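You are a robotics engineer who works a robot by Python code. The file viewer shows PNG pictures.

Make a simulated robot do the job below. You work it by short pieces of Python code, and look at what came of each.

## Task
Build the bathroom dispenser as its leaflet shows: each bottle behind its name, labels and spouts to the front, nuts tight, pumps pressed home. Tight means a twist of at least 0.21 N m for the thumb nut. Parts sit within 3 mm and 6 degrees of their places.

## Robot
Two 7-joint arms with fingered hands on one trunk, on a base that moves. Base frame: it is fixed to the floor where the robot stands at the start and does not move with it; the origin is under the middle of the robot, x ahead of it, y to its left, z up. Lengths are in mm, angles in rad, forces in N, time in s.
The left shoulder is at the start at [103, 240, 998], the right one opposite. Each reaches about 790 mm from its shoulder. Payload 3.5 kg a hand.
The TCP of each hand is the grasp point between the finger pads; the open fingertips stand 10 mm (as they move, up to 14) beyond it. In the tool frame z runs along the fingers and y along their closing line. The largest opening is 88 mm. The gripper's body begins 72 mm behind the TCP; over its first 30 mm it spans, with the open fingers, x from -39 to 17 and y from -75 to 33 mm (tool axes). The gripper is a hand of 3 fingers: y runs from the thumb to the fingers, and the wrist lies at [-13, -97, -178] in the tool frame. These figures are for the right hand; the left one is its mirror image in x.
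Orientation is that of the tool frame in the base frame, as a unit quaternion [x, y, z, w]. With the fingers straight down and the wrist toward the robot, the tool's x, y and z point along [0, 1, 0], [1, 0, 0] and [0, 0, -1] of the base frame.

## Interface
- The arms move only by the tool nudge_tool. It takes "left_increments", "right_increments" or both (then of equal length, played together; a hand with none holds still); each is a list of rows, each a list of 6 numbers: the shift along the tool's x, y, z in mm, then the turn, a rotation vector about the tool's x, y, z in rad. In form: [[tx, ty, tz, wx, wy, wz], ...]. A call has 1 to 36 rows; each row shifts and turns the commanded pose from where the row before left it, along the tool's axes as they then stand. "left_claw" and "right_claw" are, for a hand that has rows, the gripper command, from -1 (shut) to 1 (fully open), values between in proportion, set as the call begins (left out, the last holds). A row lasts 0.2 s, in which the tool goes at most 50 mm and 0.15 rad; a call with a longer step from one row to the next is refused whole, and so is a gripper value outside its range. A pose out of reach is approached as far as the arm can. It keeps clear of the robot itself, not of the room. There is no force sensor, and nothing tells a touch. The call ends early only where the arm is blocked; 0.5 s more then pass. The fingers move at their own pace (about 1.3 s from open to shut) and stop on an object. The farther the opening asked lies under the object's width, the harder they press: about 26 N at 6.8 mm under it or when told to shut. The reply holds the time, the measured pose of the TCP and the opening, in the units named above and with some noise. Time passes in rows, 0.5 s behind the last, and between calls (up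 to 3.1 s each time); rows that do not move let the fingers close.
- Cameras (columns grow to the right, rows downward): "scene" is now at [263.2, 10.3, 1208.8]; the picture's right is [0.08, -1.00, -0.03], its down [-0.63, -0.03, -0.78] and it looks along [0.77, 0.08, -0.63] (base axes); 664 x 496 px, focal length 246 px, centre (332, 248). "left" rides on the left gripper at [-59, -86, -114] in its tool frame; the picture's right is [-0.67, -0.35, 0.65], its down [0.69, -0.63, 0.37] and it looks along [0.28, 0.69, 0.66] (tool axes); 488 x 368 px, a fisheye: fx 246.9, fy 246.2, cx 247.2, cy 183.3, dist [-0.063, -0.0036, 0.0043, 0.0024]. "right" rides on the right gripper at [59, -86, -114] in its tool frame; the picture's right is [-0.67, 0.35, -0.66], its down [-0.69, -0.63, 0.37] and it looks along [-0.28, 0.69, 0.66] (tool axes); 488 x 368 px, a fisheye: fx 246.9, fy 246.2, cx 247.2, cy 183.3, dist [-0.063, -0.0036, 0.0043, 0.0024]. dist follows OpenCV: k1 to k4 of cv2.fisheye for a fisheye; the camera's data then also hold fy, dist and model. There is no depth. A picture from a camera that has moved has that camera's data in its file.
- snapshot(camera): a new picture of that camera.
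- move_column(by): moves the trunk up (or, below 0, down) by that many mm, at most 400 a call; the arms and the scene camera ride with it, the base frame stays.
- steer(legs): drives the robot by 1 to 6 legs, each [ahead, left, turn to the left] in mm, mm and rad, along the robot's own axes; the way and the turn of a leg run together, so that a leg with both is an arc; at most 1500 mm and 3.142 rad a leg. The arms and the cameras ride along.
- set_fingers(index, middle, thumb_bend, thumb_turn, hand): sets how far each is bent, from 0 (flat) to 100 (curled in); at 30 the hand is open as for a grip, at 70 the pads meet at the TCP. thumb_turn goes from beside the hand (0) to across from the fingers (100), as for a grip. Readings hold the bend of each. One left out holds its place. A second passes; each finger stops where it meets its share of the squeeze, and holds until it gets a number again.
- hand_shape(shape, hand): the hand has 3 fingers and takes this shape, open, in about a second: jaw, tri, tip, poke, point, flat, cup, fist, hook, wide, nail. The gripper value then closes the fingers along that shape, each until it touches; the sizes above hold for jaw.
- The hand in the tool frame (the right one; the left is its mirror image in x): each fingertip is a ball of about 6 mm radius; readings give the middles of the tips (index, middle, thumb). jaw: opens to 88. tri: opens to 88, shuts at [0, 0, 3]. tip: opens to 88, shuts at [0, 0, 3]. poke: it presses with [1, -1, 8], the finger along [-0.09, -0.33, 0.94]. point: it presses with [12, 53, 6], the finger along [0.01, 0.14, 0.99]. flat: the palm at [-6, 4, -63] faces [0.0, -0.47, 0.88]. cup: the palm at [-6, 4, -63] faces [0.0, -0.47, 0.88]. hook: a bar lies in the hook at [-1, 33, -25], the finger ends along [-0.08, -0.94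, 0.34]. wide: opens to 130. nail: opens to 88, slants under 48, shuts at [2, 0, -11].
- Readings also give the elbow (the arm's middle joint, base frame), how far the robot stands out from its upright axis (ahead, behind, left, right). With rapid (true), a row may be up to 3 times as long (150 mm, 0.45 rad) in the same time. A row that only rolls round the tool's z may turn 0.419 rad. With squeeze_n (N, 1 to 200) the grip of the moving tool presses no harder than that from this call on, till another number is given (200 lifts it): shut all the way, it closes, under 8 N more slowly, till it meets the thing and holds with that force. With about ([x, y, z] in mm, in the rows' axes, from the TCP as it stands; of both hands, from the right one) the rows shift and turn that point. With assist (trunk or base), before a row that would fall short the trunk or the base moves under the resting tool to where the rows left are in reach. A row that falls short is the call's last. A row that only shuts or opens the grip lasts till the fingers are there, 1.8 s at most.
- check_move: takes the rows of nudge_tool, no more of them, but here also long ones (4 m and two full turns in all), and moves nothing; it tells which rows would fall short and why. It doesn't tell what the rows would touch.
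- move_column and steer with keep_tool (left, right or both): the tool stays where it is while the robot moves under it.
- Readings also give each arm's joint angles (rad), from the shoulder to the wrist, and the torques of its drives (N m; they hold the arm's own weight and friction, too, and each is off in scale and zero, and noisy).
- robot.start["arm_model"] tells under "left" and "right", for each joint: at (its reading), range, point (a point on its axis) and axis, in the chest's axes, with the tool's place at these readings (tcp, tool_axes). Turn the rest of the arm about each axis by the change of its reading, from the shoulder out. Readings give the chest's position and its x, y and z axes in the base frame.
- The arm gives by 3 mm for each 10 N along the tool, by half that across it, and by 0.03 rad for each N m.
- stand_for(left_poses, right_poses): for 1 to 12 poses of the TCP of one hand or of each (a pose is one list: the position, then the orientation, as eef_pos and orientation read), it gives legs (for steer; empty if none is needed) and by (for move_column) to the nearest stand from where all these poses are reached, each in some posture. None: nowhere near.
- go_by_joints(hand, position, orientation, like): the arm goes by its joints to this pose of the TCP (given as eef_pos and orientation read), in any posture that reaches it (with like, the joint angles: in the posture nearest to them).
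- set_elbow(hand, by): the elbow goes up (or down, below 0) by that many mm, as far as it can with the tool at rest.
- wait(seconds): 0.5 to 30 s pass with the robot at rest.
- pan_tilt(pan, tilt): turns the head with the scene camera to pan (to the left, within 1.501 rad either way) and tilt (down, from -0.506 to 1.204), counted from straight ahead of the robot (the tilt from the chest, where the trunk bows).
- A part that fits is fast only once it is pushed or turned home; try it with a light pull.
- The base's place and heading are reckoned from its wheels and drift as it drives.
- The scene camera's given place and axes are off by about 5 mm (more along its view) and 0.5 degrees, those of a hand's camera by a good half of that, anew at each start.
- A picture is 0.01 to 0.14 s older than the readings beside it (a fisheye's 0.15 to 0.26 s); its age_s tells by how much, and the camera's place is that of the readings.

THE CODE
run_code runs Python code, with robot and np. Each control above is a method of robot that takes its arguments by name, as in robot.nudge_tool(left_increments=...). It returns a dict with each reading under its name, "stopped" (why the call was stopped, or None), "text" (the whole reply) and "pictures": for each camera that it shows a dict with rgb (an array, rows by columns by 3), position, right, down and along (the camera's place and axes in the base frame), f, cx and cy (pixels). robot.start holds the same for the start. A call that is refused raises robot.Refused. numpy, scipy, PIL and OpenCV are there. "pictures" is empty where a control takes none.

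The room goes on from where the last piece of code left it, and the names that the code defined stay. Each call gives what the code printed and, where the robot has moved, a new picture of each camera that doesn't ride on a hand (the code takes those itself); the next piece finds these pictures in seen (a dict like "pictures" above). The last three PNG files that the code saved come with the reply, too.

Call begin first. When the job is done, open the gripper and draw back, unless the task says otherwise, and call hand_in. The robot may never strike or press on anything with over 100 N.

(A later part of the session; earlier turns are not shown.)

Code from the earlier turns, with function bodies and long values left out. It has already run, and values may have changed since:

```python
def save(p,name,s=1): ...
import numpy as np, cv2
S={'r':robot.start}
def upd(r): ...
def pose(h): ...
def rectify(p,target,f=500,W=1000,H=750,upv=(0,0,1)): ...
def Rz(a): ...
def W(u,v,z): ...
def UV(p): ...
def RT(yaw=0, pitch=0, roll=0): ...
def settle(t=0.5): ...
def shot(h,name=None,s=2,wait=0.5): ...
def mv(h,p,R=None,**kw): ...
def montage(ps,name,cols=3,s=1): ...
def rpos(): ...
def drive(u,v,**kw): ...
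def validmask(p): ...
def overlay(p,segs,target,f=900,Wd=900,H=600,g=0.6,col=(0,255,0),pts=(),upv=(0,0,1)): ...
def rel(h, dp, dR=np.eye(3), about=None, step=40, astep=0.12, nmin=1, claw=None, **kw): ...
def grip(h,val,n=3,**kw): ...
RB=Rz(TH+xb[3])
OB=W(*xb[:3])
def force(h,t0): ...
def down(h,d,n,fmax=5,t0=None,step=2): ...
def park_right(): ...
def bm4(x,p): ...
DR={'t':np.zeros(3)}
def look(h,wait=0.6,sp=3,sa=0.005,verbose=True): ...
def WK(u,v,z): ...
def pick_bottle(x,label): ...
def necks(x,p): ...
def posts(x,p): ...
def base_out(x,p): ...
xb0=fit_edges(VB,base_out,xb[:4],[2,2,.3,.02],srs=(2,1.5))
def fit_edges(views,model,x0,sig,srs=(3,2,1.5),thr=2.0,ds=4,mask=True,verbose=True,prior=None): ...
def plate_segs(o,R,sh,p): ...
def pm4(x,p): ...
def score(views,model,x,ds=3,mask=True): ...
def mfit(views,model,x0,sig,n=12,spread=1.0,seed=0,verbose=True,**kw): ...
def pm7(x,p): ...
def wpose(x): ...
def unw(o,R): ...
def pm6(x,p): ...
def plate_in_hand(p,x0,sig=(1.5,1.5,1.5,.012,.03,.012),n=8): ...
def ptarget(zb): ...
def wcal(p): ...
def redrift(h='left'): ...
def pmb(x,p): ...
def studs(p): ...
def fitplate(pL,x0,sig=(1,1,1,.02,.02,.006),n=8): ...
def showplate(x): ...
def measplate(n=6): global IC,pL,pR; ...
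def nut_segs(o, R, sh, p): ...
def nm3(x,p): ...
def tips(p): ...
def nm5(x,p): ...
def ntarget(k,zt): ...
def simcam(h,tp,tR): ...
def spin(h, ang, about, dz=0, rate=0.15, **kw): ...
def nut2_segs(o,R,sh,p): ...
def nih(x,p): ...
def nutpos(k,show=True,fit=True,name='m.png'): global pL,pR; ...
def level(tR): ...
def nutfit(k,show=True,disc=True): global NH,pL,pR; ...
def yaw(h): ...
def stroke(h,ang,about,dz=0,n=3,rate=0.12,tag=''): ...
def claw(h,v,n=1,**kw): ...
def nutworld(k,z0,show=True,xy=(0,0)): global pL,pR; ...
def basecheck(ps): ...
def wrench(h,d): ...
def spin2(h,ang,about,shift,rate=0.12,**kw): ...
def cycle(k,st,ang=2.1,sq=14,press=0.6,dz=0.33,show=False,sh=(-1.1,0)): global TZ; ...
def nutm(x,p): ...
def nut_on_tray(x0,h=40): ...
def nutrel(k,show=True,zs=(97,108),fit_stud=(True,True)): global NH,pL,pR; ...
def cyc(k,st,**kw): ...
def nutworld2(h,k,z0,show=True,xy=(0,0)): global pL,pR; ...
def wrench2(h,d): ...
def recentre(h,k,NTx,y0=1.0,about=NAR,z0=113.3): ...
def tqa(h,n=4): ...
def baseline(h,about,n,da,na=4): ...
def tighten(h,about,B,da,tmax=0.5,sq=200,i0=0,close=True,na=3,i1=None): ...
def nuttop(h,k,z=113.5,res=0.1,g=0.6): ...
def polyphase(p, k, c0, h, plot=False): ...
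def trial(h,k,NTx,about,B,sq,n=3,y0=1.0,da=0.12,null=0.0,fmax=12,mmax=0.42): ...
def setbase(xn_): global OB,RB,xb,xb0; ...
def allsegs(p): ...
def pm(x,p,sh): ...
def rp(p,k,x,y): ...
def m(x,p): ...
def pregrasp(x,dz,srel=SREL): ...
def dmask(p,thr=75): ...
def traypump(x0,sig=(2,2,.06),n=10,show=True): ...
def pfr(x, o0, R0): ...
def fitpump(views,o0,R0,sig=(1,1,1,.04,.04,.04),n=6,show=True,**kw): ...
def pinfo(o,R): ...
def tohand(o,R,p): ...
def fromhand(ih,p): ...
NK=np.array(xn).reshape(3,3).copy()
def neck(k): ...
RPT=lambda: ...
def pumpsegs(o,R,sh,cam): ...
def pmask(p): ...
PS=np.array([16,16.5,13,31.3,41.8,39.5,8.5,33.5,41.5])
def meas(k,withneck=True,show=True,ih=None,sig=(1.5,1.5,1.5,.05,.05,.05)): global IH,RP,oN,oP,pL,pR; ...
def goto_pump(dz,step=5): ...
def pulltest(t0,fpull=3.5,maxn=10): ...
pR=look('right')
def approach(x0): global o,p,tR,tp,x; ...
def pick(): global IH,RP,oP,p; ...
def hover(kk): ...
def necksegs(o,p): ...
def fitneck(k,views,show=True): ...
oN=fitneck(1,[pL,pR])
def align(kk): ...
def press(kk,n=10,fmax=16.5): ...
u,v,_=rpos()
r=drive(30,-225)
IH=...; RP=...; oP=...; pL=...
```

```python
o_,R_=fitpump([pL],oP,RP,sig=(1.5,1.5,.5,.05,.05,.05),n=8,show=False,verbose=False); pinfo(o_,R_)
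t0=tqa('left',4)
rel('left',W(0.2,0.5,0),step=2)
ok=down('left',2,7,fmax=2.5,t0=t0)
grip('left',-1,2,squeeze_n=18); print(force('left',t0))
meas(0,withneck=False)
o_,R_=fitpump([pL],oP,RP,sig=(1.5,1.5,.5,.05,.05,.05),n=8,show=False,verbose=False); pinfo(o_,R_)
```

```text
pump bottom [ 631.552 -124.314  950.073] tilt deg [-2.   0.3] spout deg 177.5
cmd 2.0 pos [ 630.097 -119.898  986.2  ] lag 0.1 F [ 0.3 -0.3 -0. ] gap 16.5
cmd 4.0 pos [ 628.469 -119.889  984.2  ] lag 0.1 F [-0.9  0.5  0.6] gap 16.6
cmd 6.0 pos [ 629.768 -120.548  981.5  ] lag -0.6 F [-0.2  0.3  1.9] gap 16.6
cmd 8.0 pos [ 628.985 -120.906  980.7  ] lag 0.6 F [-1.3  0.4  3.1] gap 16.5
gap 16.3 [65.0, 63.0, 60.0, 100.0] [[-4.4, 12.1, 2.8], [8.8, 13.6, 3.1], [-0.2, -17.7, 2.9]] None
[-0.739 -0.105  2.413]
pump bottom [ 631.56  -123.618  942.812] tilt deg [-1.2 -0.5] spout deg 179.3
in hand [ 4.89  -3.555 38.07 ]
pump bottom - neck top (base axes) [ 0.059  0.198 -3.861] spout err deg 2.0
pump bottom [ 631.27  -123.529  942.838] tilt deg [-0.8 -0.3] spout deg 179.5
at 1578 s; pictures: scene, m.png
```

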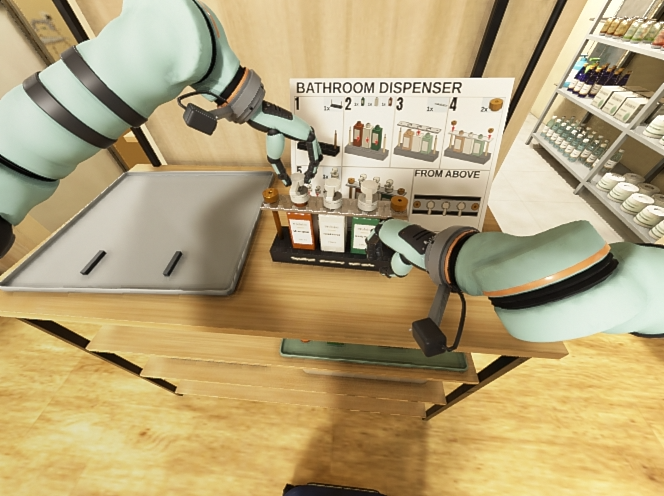

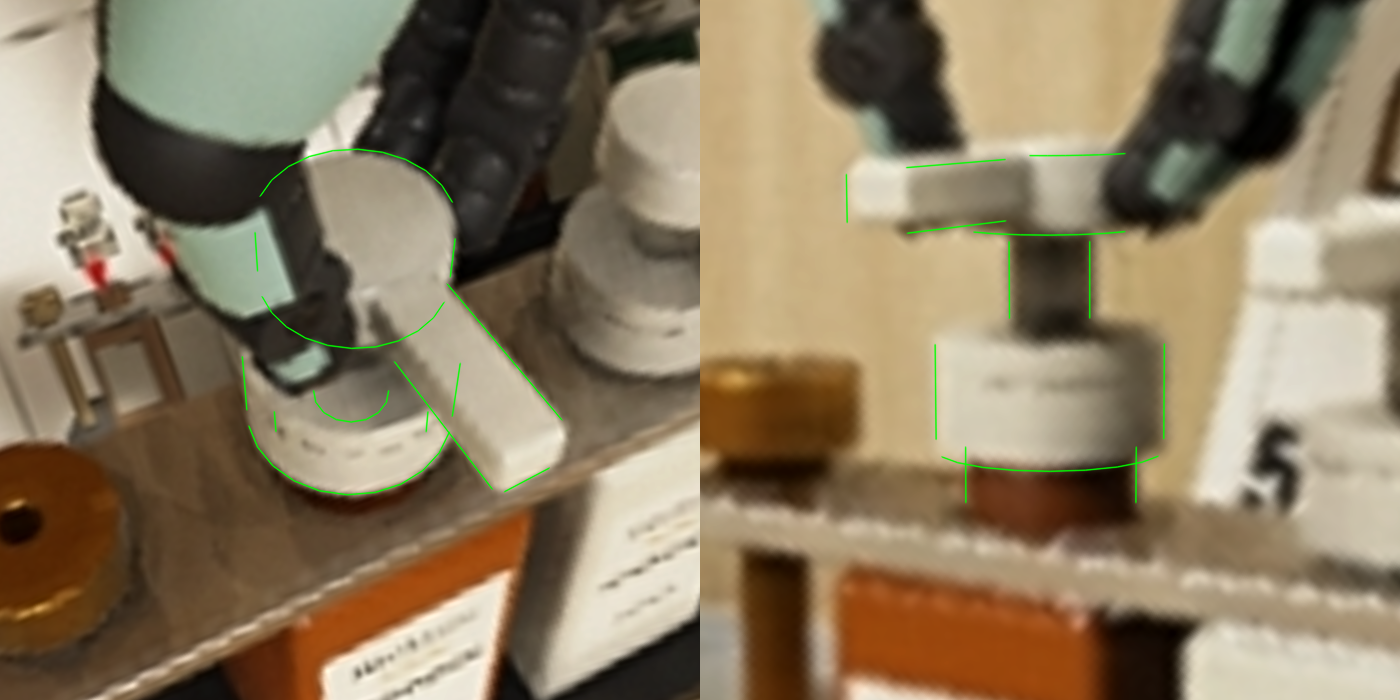

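```python
rel('left',W(0.3,0.1,0),Rz(-0.033),about=pose('left')[0]+pose('left')[1]@np.array([3,-3,0]),step=2); meas(0,withneck=False,show=False)
press(0,14)
```

```text
pump bottom [ 631.425 -123.736  942.716] tilt deg [-1.5 -0.4] spout deg 178.8
in hand [ 4.929 -3.736 38.139]
pump bottom - neck top (base axes) [-0.07   0.073 -3.956] spout err deg 1.5
F [-0.5 -0.2  2.9] [[-5.0, 12.5, 3.1], [8.8, 13.6, 3.1], [-0.2, -17.7, 2.9]]
pump bottom [ 632.509 -123.685  942.545] tilt deg [-0.9  0.5] spout deg 178.2
in hand [ 5.064 -3.148 37.92 ]
pump bottom - neck top (base axes) [ 1.01   0.175 -4.128] spout err deg 0.9
F [-1.3  0.3  4.8] [[-4.0, 11.8, 3.1], [8.8, 13.6, 3.1], [1.1, -17.8, 2.6]]
pump bottom [ 631.937 -123.896  942.325] tilt deg [0.6 0.8] spout deg 177.8
in hand [ 4.03  -3.4   37.716]
pump bottom - neck top (base axes) [ 0.448 -0.063 -4.348] spout err deg 0.5
F [-2.   1.2  6.8] [[-4.0, 11.8, 3.1], [8.8, 13.6, 3.1], [1.1, -17.8, 2.6]]
pump bottom [ 631.535 -124.009  941.787] tilt deg [1.1 0. ] spout deg 178.0
in hand [ 3.905 -4.066 37.337]
pump bottom - neck top (base axes) [ 0.052 -0.195 -4.886] spout err deg 0.7
F [-1.8  0.9  8.5] [[-3.9, 10.8, 3.4], [8.8, 13.6, 3.1], [1.1, -17.8, 2.6]]
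pump bottom [ 631.786 -123.866  941.375] tilt deg [0. 0.] spout deg 177.9
in hand [ 4.488 -3.907 36.861]
pump bottom - neck top (base axes) [ 0.296 -0.04  -5.298] spout err deg 0.6
F [-1.8  1.1 10.2] [[-3.5, 12.2, 2.7], [8.8, 13.6, 3.1], [1.1, -17.8, 2.6]]
pump bottom [ 631.615 -123.851  941.   ] tilt deg [ 0.2 -0.2] spout deg 178.0
in hand [ 4.304 -4.125 36.534]
pump bottom - neck top (base axes) [ 0.125 -0.033 -5.673] spout err deg 0.7
F [-2.   1.2 12. ] [[-3.5, 12.2, 2.7], [8.8, 13.6, 3.1], [0.9, -17.9, 2.4]]
pump bottom [ 631.873 -123.841  940.588] tilt deg [-0.7 -0.6] spout deg 178.0
in hand [ 4.934 -4.047 36.256]
pump bottom - neck top (base axes) [ 0.382 -0.011 -6.085] spout err deg 0.8
F [-1.2  0.2  9.1] [[-3.5, 12.2, 2.7], [8.8, 13.6, 3.1], [0.9, -17.9, 2.4]]
pump bottom [ 631.508 -124.223  936.344] tilt deg [-0.   0.5] spout deg 178.1
in hand [ 4.302 -3.28  37.251]
pump bottom - neck top (base axes) [  0.035  -0.41  -10.329] spout err deg 0.8
F [-2.5  0.8  9.3] [[-3.5, 12.2, 2.7], [8.8, 13.6, 3.1], [0.9, -17.9, 2.4]]
pump bottom [ 631.947 -124.277  935.943] tilt deg [-0.5  0.3] spout deg 178.5
in hand [ 4.719 -3.253 37.445]
pump bottom - neck top (base axes) [  0.476  -0.443 -10.73 ] spout err deg 1.2
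F [-1.5  1.5 13.3] [[-3.5, 12.2, 2.7], [8.8, 13.6, 3.1], [0.9, -17.9, 2.4]]
pump bottom [ 631.805 -124.027  935.639] tilt deg [-0.5 -0.4] spout deg 178.5
in hand [ 4.954 -3.739 37.047]
pump bottom - neck top (base axes) [  0.322  -0.2   -11.034] spout err deg 1.2
at 1589 s; pictures: scene, m.png
```

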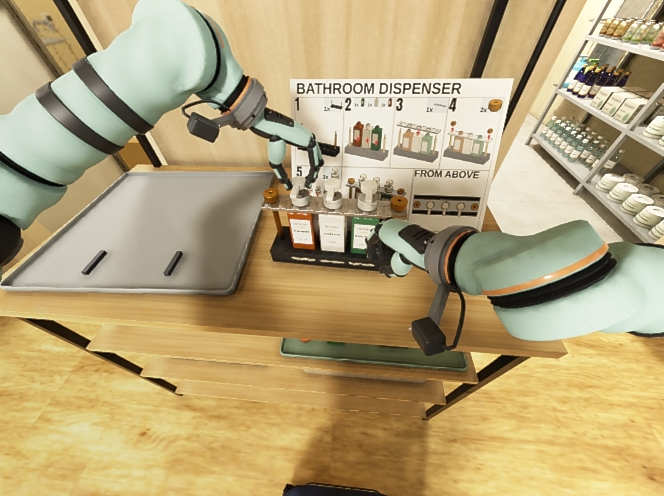

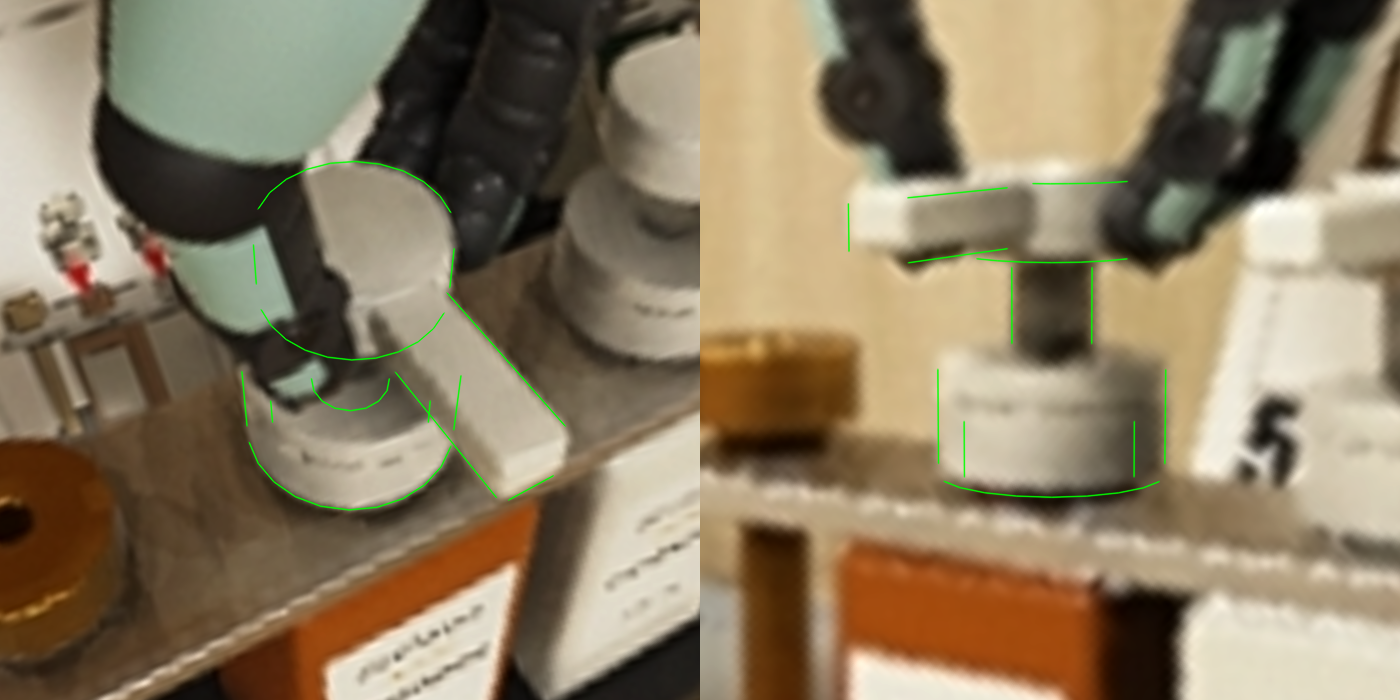

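```python
press(0,1)
F=pulltest(t0,fpull=2.8); meas(0,withneck=False,show=False)
rel('left',[0,0,-2.0],step=2); print(force('left',t0))
grip('left',-0.1,3)
meas(0,withneck=False,ih=(oN+[0,0,-11],RPT()),sig=(1,1,1,.02,.02,.05))
rel('left',[0,0,24],step=6); rel('left',[0,0,40],step=20)
```

```text
F [-1.5  1.3 14.7] [[-3.5, 12.2, 2.7], [9.7, 14.1, 3.2], [1.0, -16.7, 1.8]]
pump bottom [ 631.773 -124.061  935.948] tilt deg [-0.6 -0.6] spout deg 178.3
in hand [ 5.285 -3.667 36.668]
pump bottom - neck top (base axes) [  0.292  -0.235 -10.724] spout err deg 1.0
 up 3.0 F [-2.9  1.2 11.3]
 up 6.0 F [-2.2  0.4  5.2]
 up 9.0 F [-2.2 -0.2  1.5]
 up 11.0 F [-1.3  0.9 -0.8]
 up 11.9 F [-1.9 -0.1 -3.4]
pump bottom [ 631.929 -123.971  936.438] tilt deg [1.2 0.4] spout deg 177.6
in hand [ 4.082 -3.234 38.693]
pump bottom - neck top (base axes) [  0.444  -0.138 -10.235] spout err deg 0.3
[-0.98  -0.14  -0.221]
gap 39.7 [52.0, 52.0, 51.0, 100.0] [[-5.1, 25.8, 2.6], [9.2, 24.9, 3.2], [-0.1, -26.6, 2.1]] None
pump bottom [ 631.072 -123.724  936.088] tilt deg [ 1. -0.] spout deg 177.0
pump bottom - neck top (base axes) [ -0.424   0.068 -10.585] spout err deg -0.3
at 1598 s; pictures: scene, m.png
```

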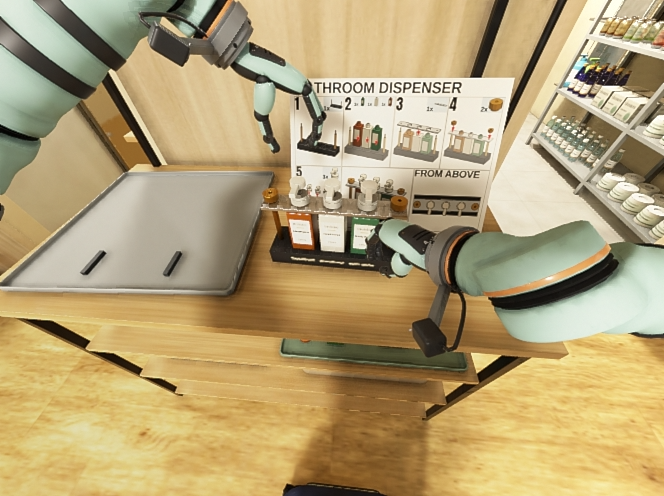

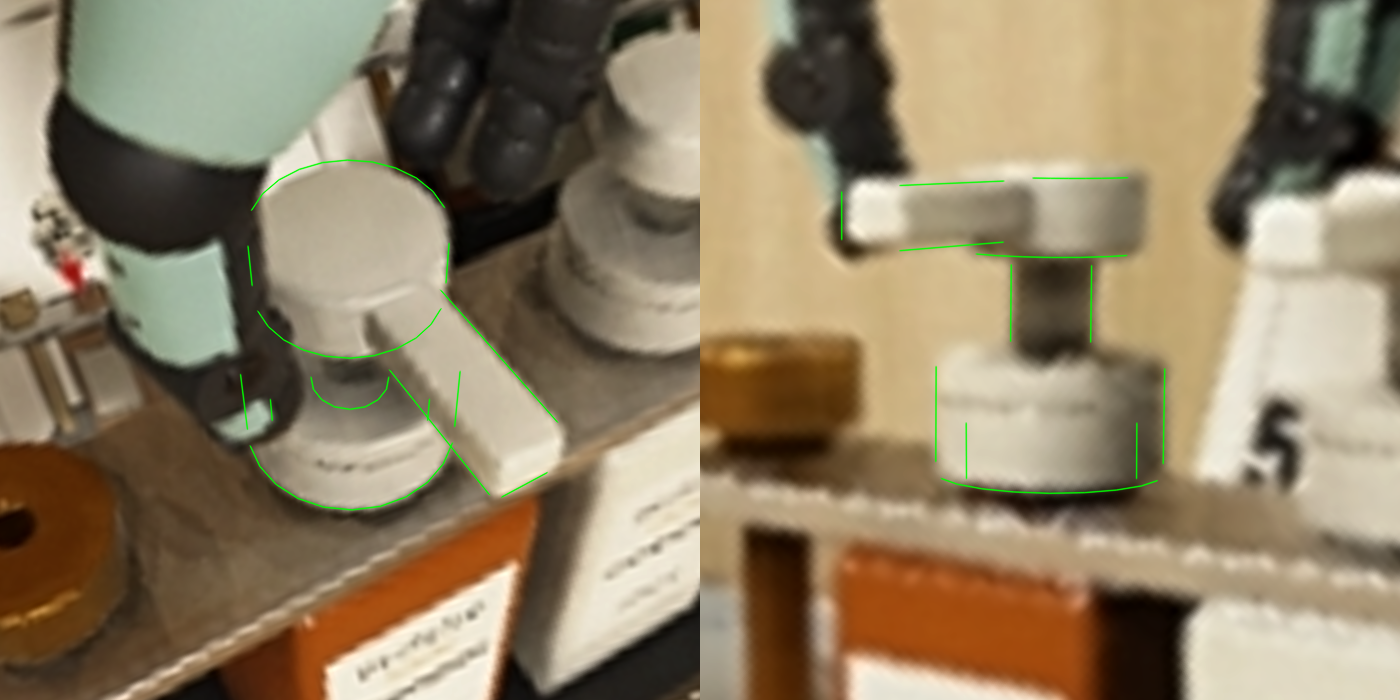

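```python
rel('right',W(-10,-25,90),step=20); park_right(); print(UV(S['r']['right_elbow']))
VF=[]
mv('left',WK(690,-95,1075),RT(-0.3,-0.15),quiet=True); VF.append(look('left'))
mv('left',WK(520,-70,1040),RT(-0.3,0.2),quiet=True); VF.append(look('left'))
mv('left',WK(515,-70,910),RT(-0.3,0.35),quiet=True); VF.append(look('left')); print(UV(S['r']['left_elbow']))
VF.append(look('right'))
for q in VF: print(UV(q['position']))
montage([overlay(q,[],OB+[0,0,75],f=f_,Wd=800,H=520,g=0.8) for q,f_ in zip(VF,(620,800,620,800))],'m.png',2)
```

```text
R [1.831, 1.367, -0.717, 2.314, 2.098, -1.679, 1.4]
[ 352.001 -675.305 1093.2  ]
loc left 502 n 190 med px 0.05 dpos(uv) [-1.11   1.044 -2.685] drot(uv) mrad [-0.153 -2.133 -0.369]
loc left 503 n 180 med px 0.04 dpos(uv) [-1.125  0.052 -1.504] drot(uv) mrad [-1.202  1.183  0.924]
Traceback (most recent call last):
  File "code186", line 5, in <module>
    mv('left',WK(515,-70,910),RT(-0.3,0.35),quiet=True); VF.append(look('left')); print(UV(S['r']['left_elbow']))
    ~~^^^^^^^^^^^^^^^^^^^^^^^^^^^^^^^^^^^^^^^^^^^^^^^^^
  File "code16", line 8, in mv
    if not t.startswith('every'): raise Exception(t)
                                  ^^^^^^^^^^^^^^^^^^
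Exception: left hand would fall short: row 4 (row 4: joint 4 at its end (1 is at the shoulder); short by 20.0 mm and 0.017 rad; another posture of the arm reaches the last pose; with assist the robot looks for a place from which the rows are in reach)
left fingertips at the last pose, as now bent (base frame): [[544.0, 29.0, 914.0], [544.0, 42.0, 913.0], [494.0, 38.0, 897.0]]
at 1606 s; pictures: scene
```

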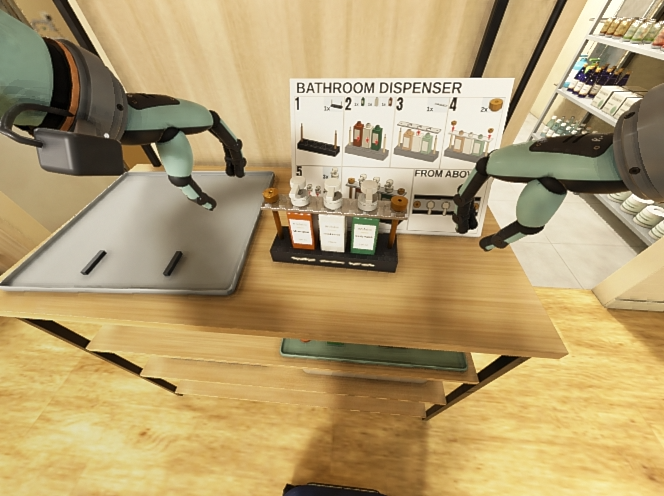

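```python
mv('left',WK(535,-45,935),RT(-0.55,0.3),quiet=True); VF.append(look('left')); print(UV(S['r']['left_elbow']))
VF.append(look('right'))
for q in VF: print(UV(q['position'])); q['mask']=validmask(q); q['low']=UV(q['position'])[0]<520
x_=basecheck(VF); print('was',xb0)
montage([overlay(q,[],OB+[0,0,75],f=f_,Wd=800,H=520,g=0.8) for q,f_ in zip(VF,(620,800,620,800))],'m.png',2)
setbase(x_)
res=[]
for k in range(3):
    o_,R_=fitpump(VF,neck(k)+[0,0,-11],RPT(),sig=(1,1,1,.02,.02,.05),n=6,show=False,verbose=False); res.append((o_,R_))
    Rb=RB.T@R_; print(k,'in base',RB.T@(o_-OB),'tilt',np.degrees(Rb[:2,2]).round(1),'spout off front %.1f'%np.degrees(np.arctan2(-Rb[1,0],-Rb[0,0])))
montage([overlay(q,sum([pumpsegs(o_,R_,PS,np.array(q['position'])) for o_,R_ in res],[]),OB+[0,0,120],f=f_,Wd=800,H=400,g=1) for q,f_ in zip(VF,(900,1200,1000,1300))],'n.png',2)
```

```text
loc left 504 n 128 med px 0.03 dpos(uv) [-0.698 -0.387 -1.858] drot(uv) mrad [ 0.183 -1.197  0.444]
[ 255.02   287.515 1090.6  ]
loc right 505 n 71 med px 0.06 dpos(uv) [-1.512 -1.654 -0.923] drot(uv) mrad [0.916 0.497 0.68 ]
[ 601.919 -130.077 1201.4  ]
[ 392.832  -89.965 1135.377]
[ 401.657  -33.062 1016.456]
[ 360.687 -348.809 1126.206]
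fit [ 627.962 -182.442  837.288   -0.049] n 505 med px 0.17
was [ 627.771 -182.237  837.143   -0.048]
0 in base [-0.534 58.359 99.551] tilt [0.3 0.6] spout off front 0.7
1 in base [-0.748  0.481 99.318] tilt [0.1 0.2] spout off front 0.6
2 in base [ -0.804 -58.346  99.659] tilt [-0.4 -0.2] spout off front 0.1
at 1608 s; pictures: scene, m.png, n.png
```

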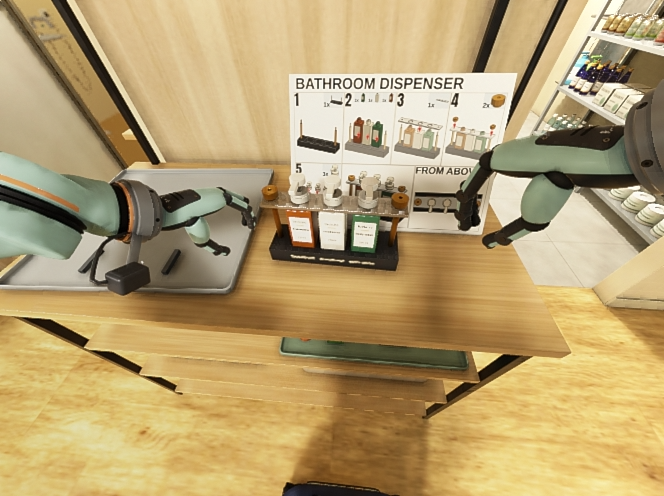

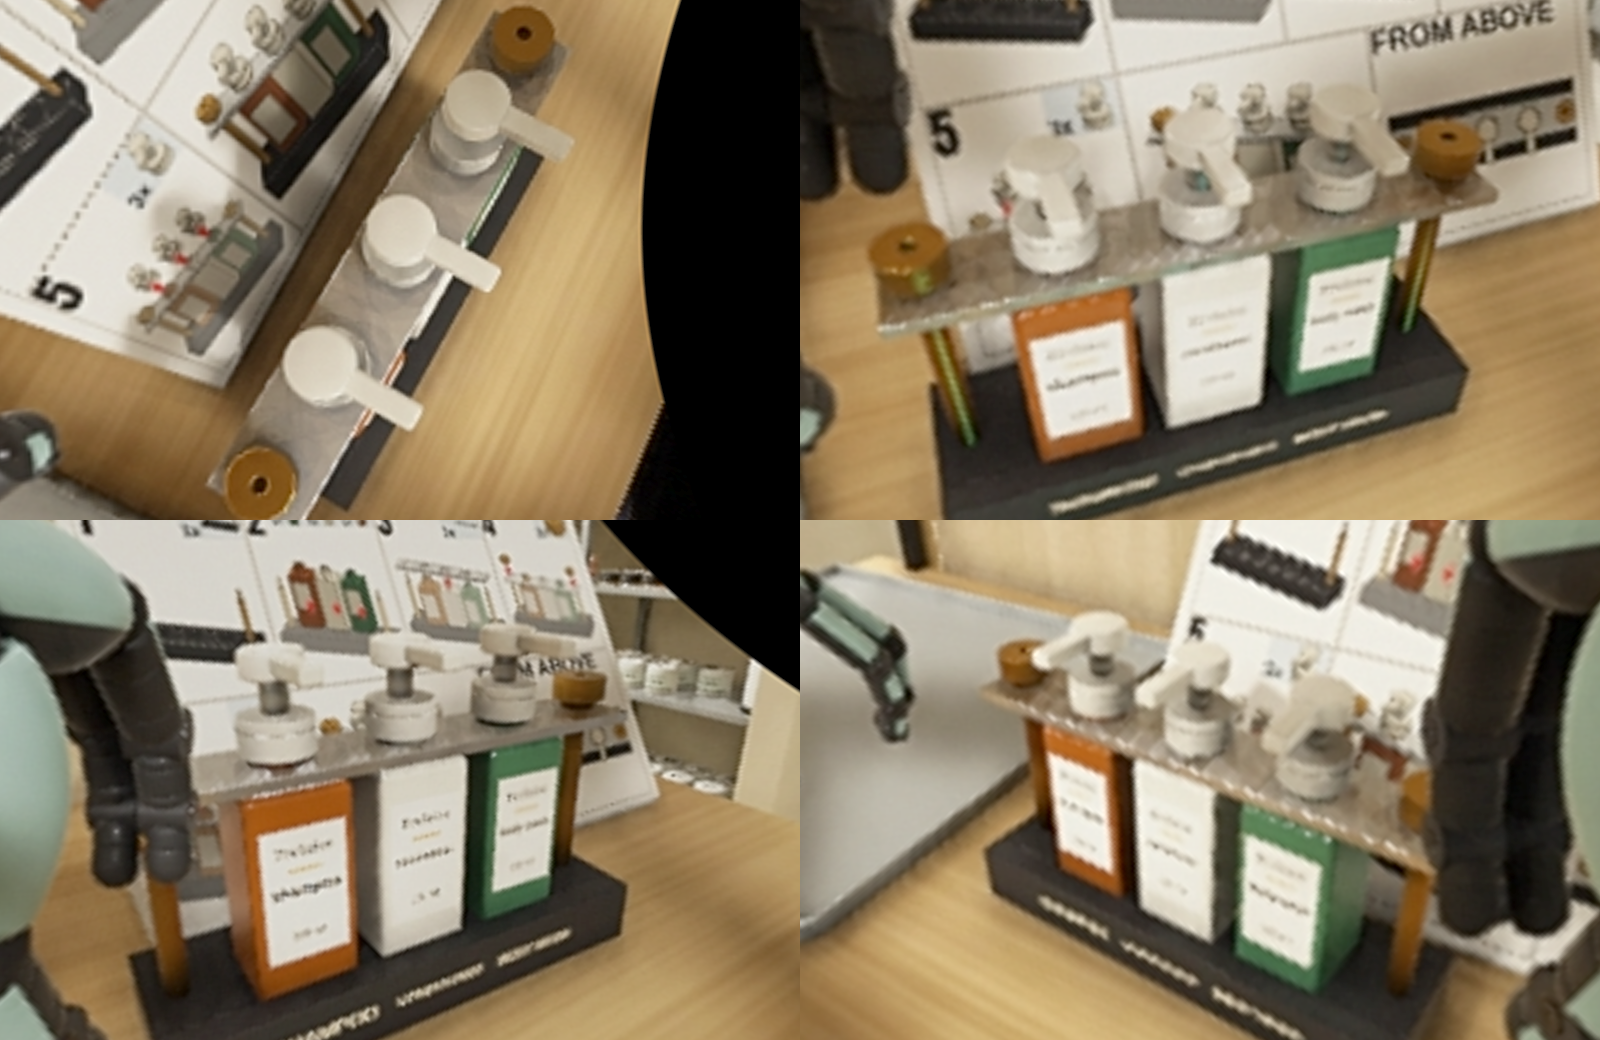

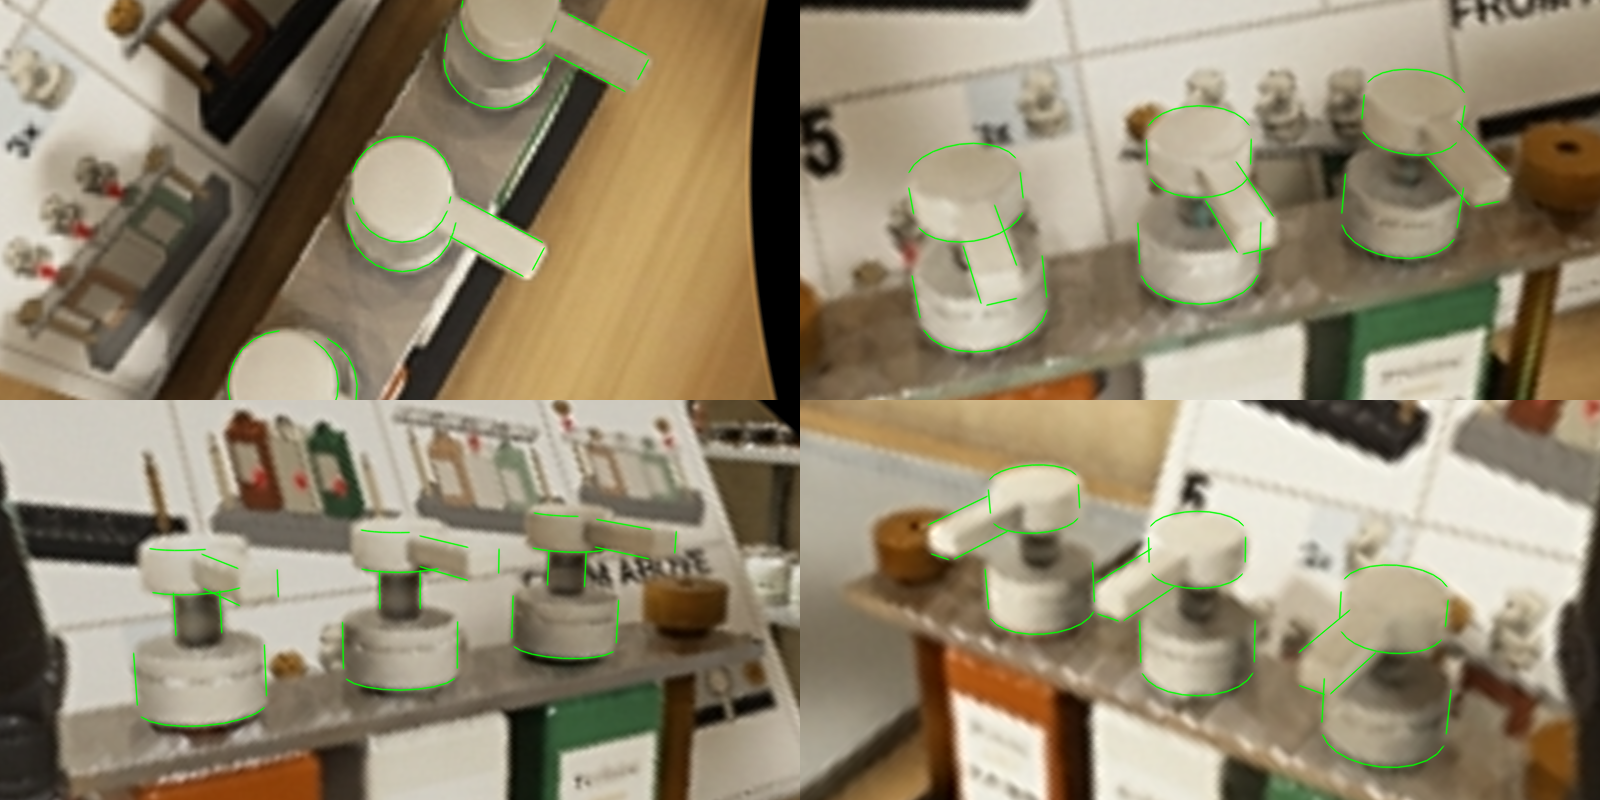

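```python
mv('left',WK(500,10,1040),RT(-0.6,0.1),step=25)
mv('right',WK(478,-385,1050),RT(0.6,0.1),step=25)
r=upd(robot.nudge_tool(left_increments=[[0]*6]*4,right_increments=[[0]*6]*4,left_claw=1,right_claw=1))
print(r['left_finger_gap'],r['right_finger_gap'],UV(r['left_elbow']),UV(r['right_elbow']))
settle(3)
ps=shot('scene'); v=rectify(ps,OB+[0,0,70]-DR['t'],1300,1000,700); save(v,'final.png',1)
```

```text
left t 1609.9 pos [ 488.4  111.8 1040.3] q [0.835, 0.547, 0.029, 0.043] gap 40.1 stopped None
right t 1610.9 pos [ 539.5 -281.5 1050.3] q [0.38, 0.923, 0.047, 0.017] gap 13.9 stopped None
79.3 86.6 [ 220.645  286.727 1114.2  ] [ 311.592 -704.667 1097.4  ]
at 1620 s; pictures: scene, final.png
```

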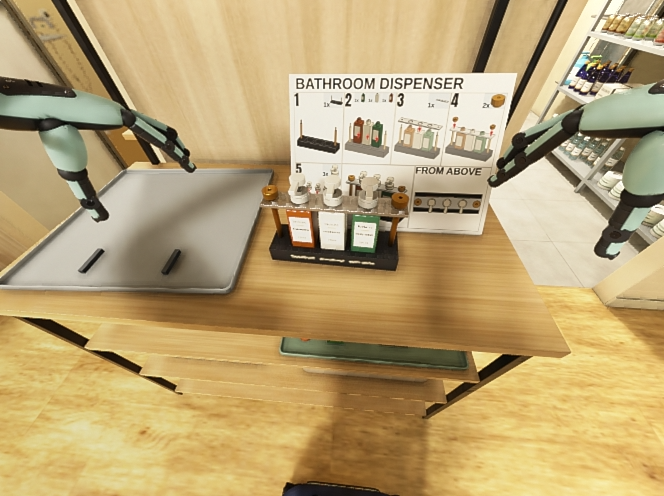

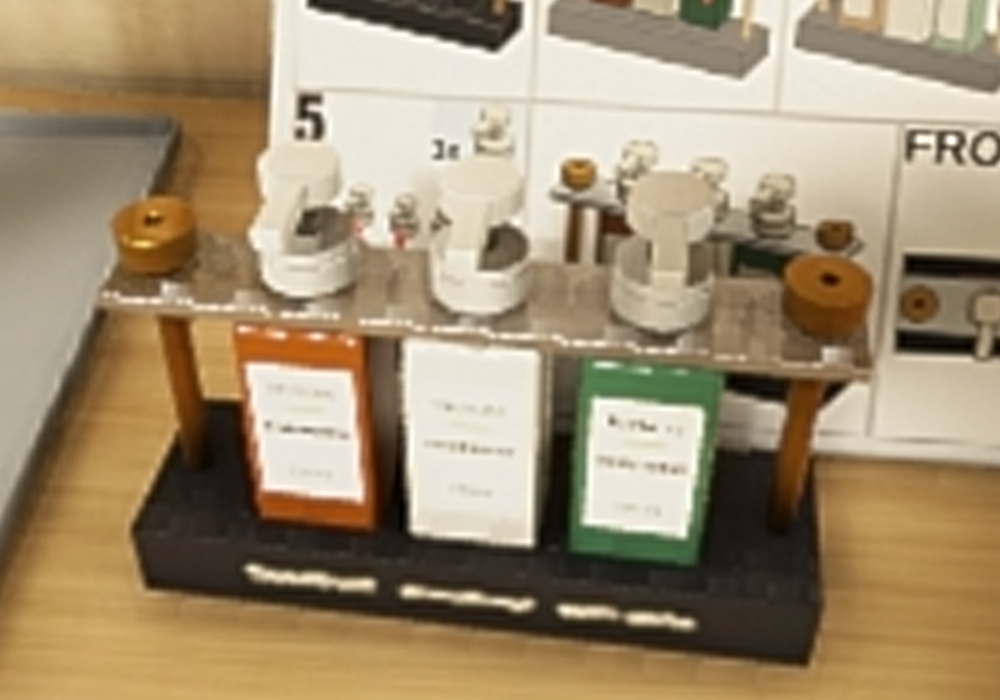

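Request:
hand_in()

```text
Handed in.
```

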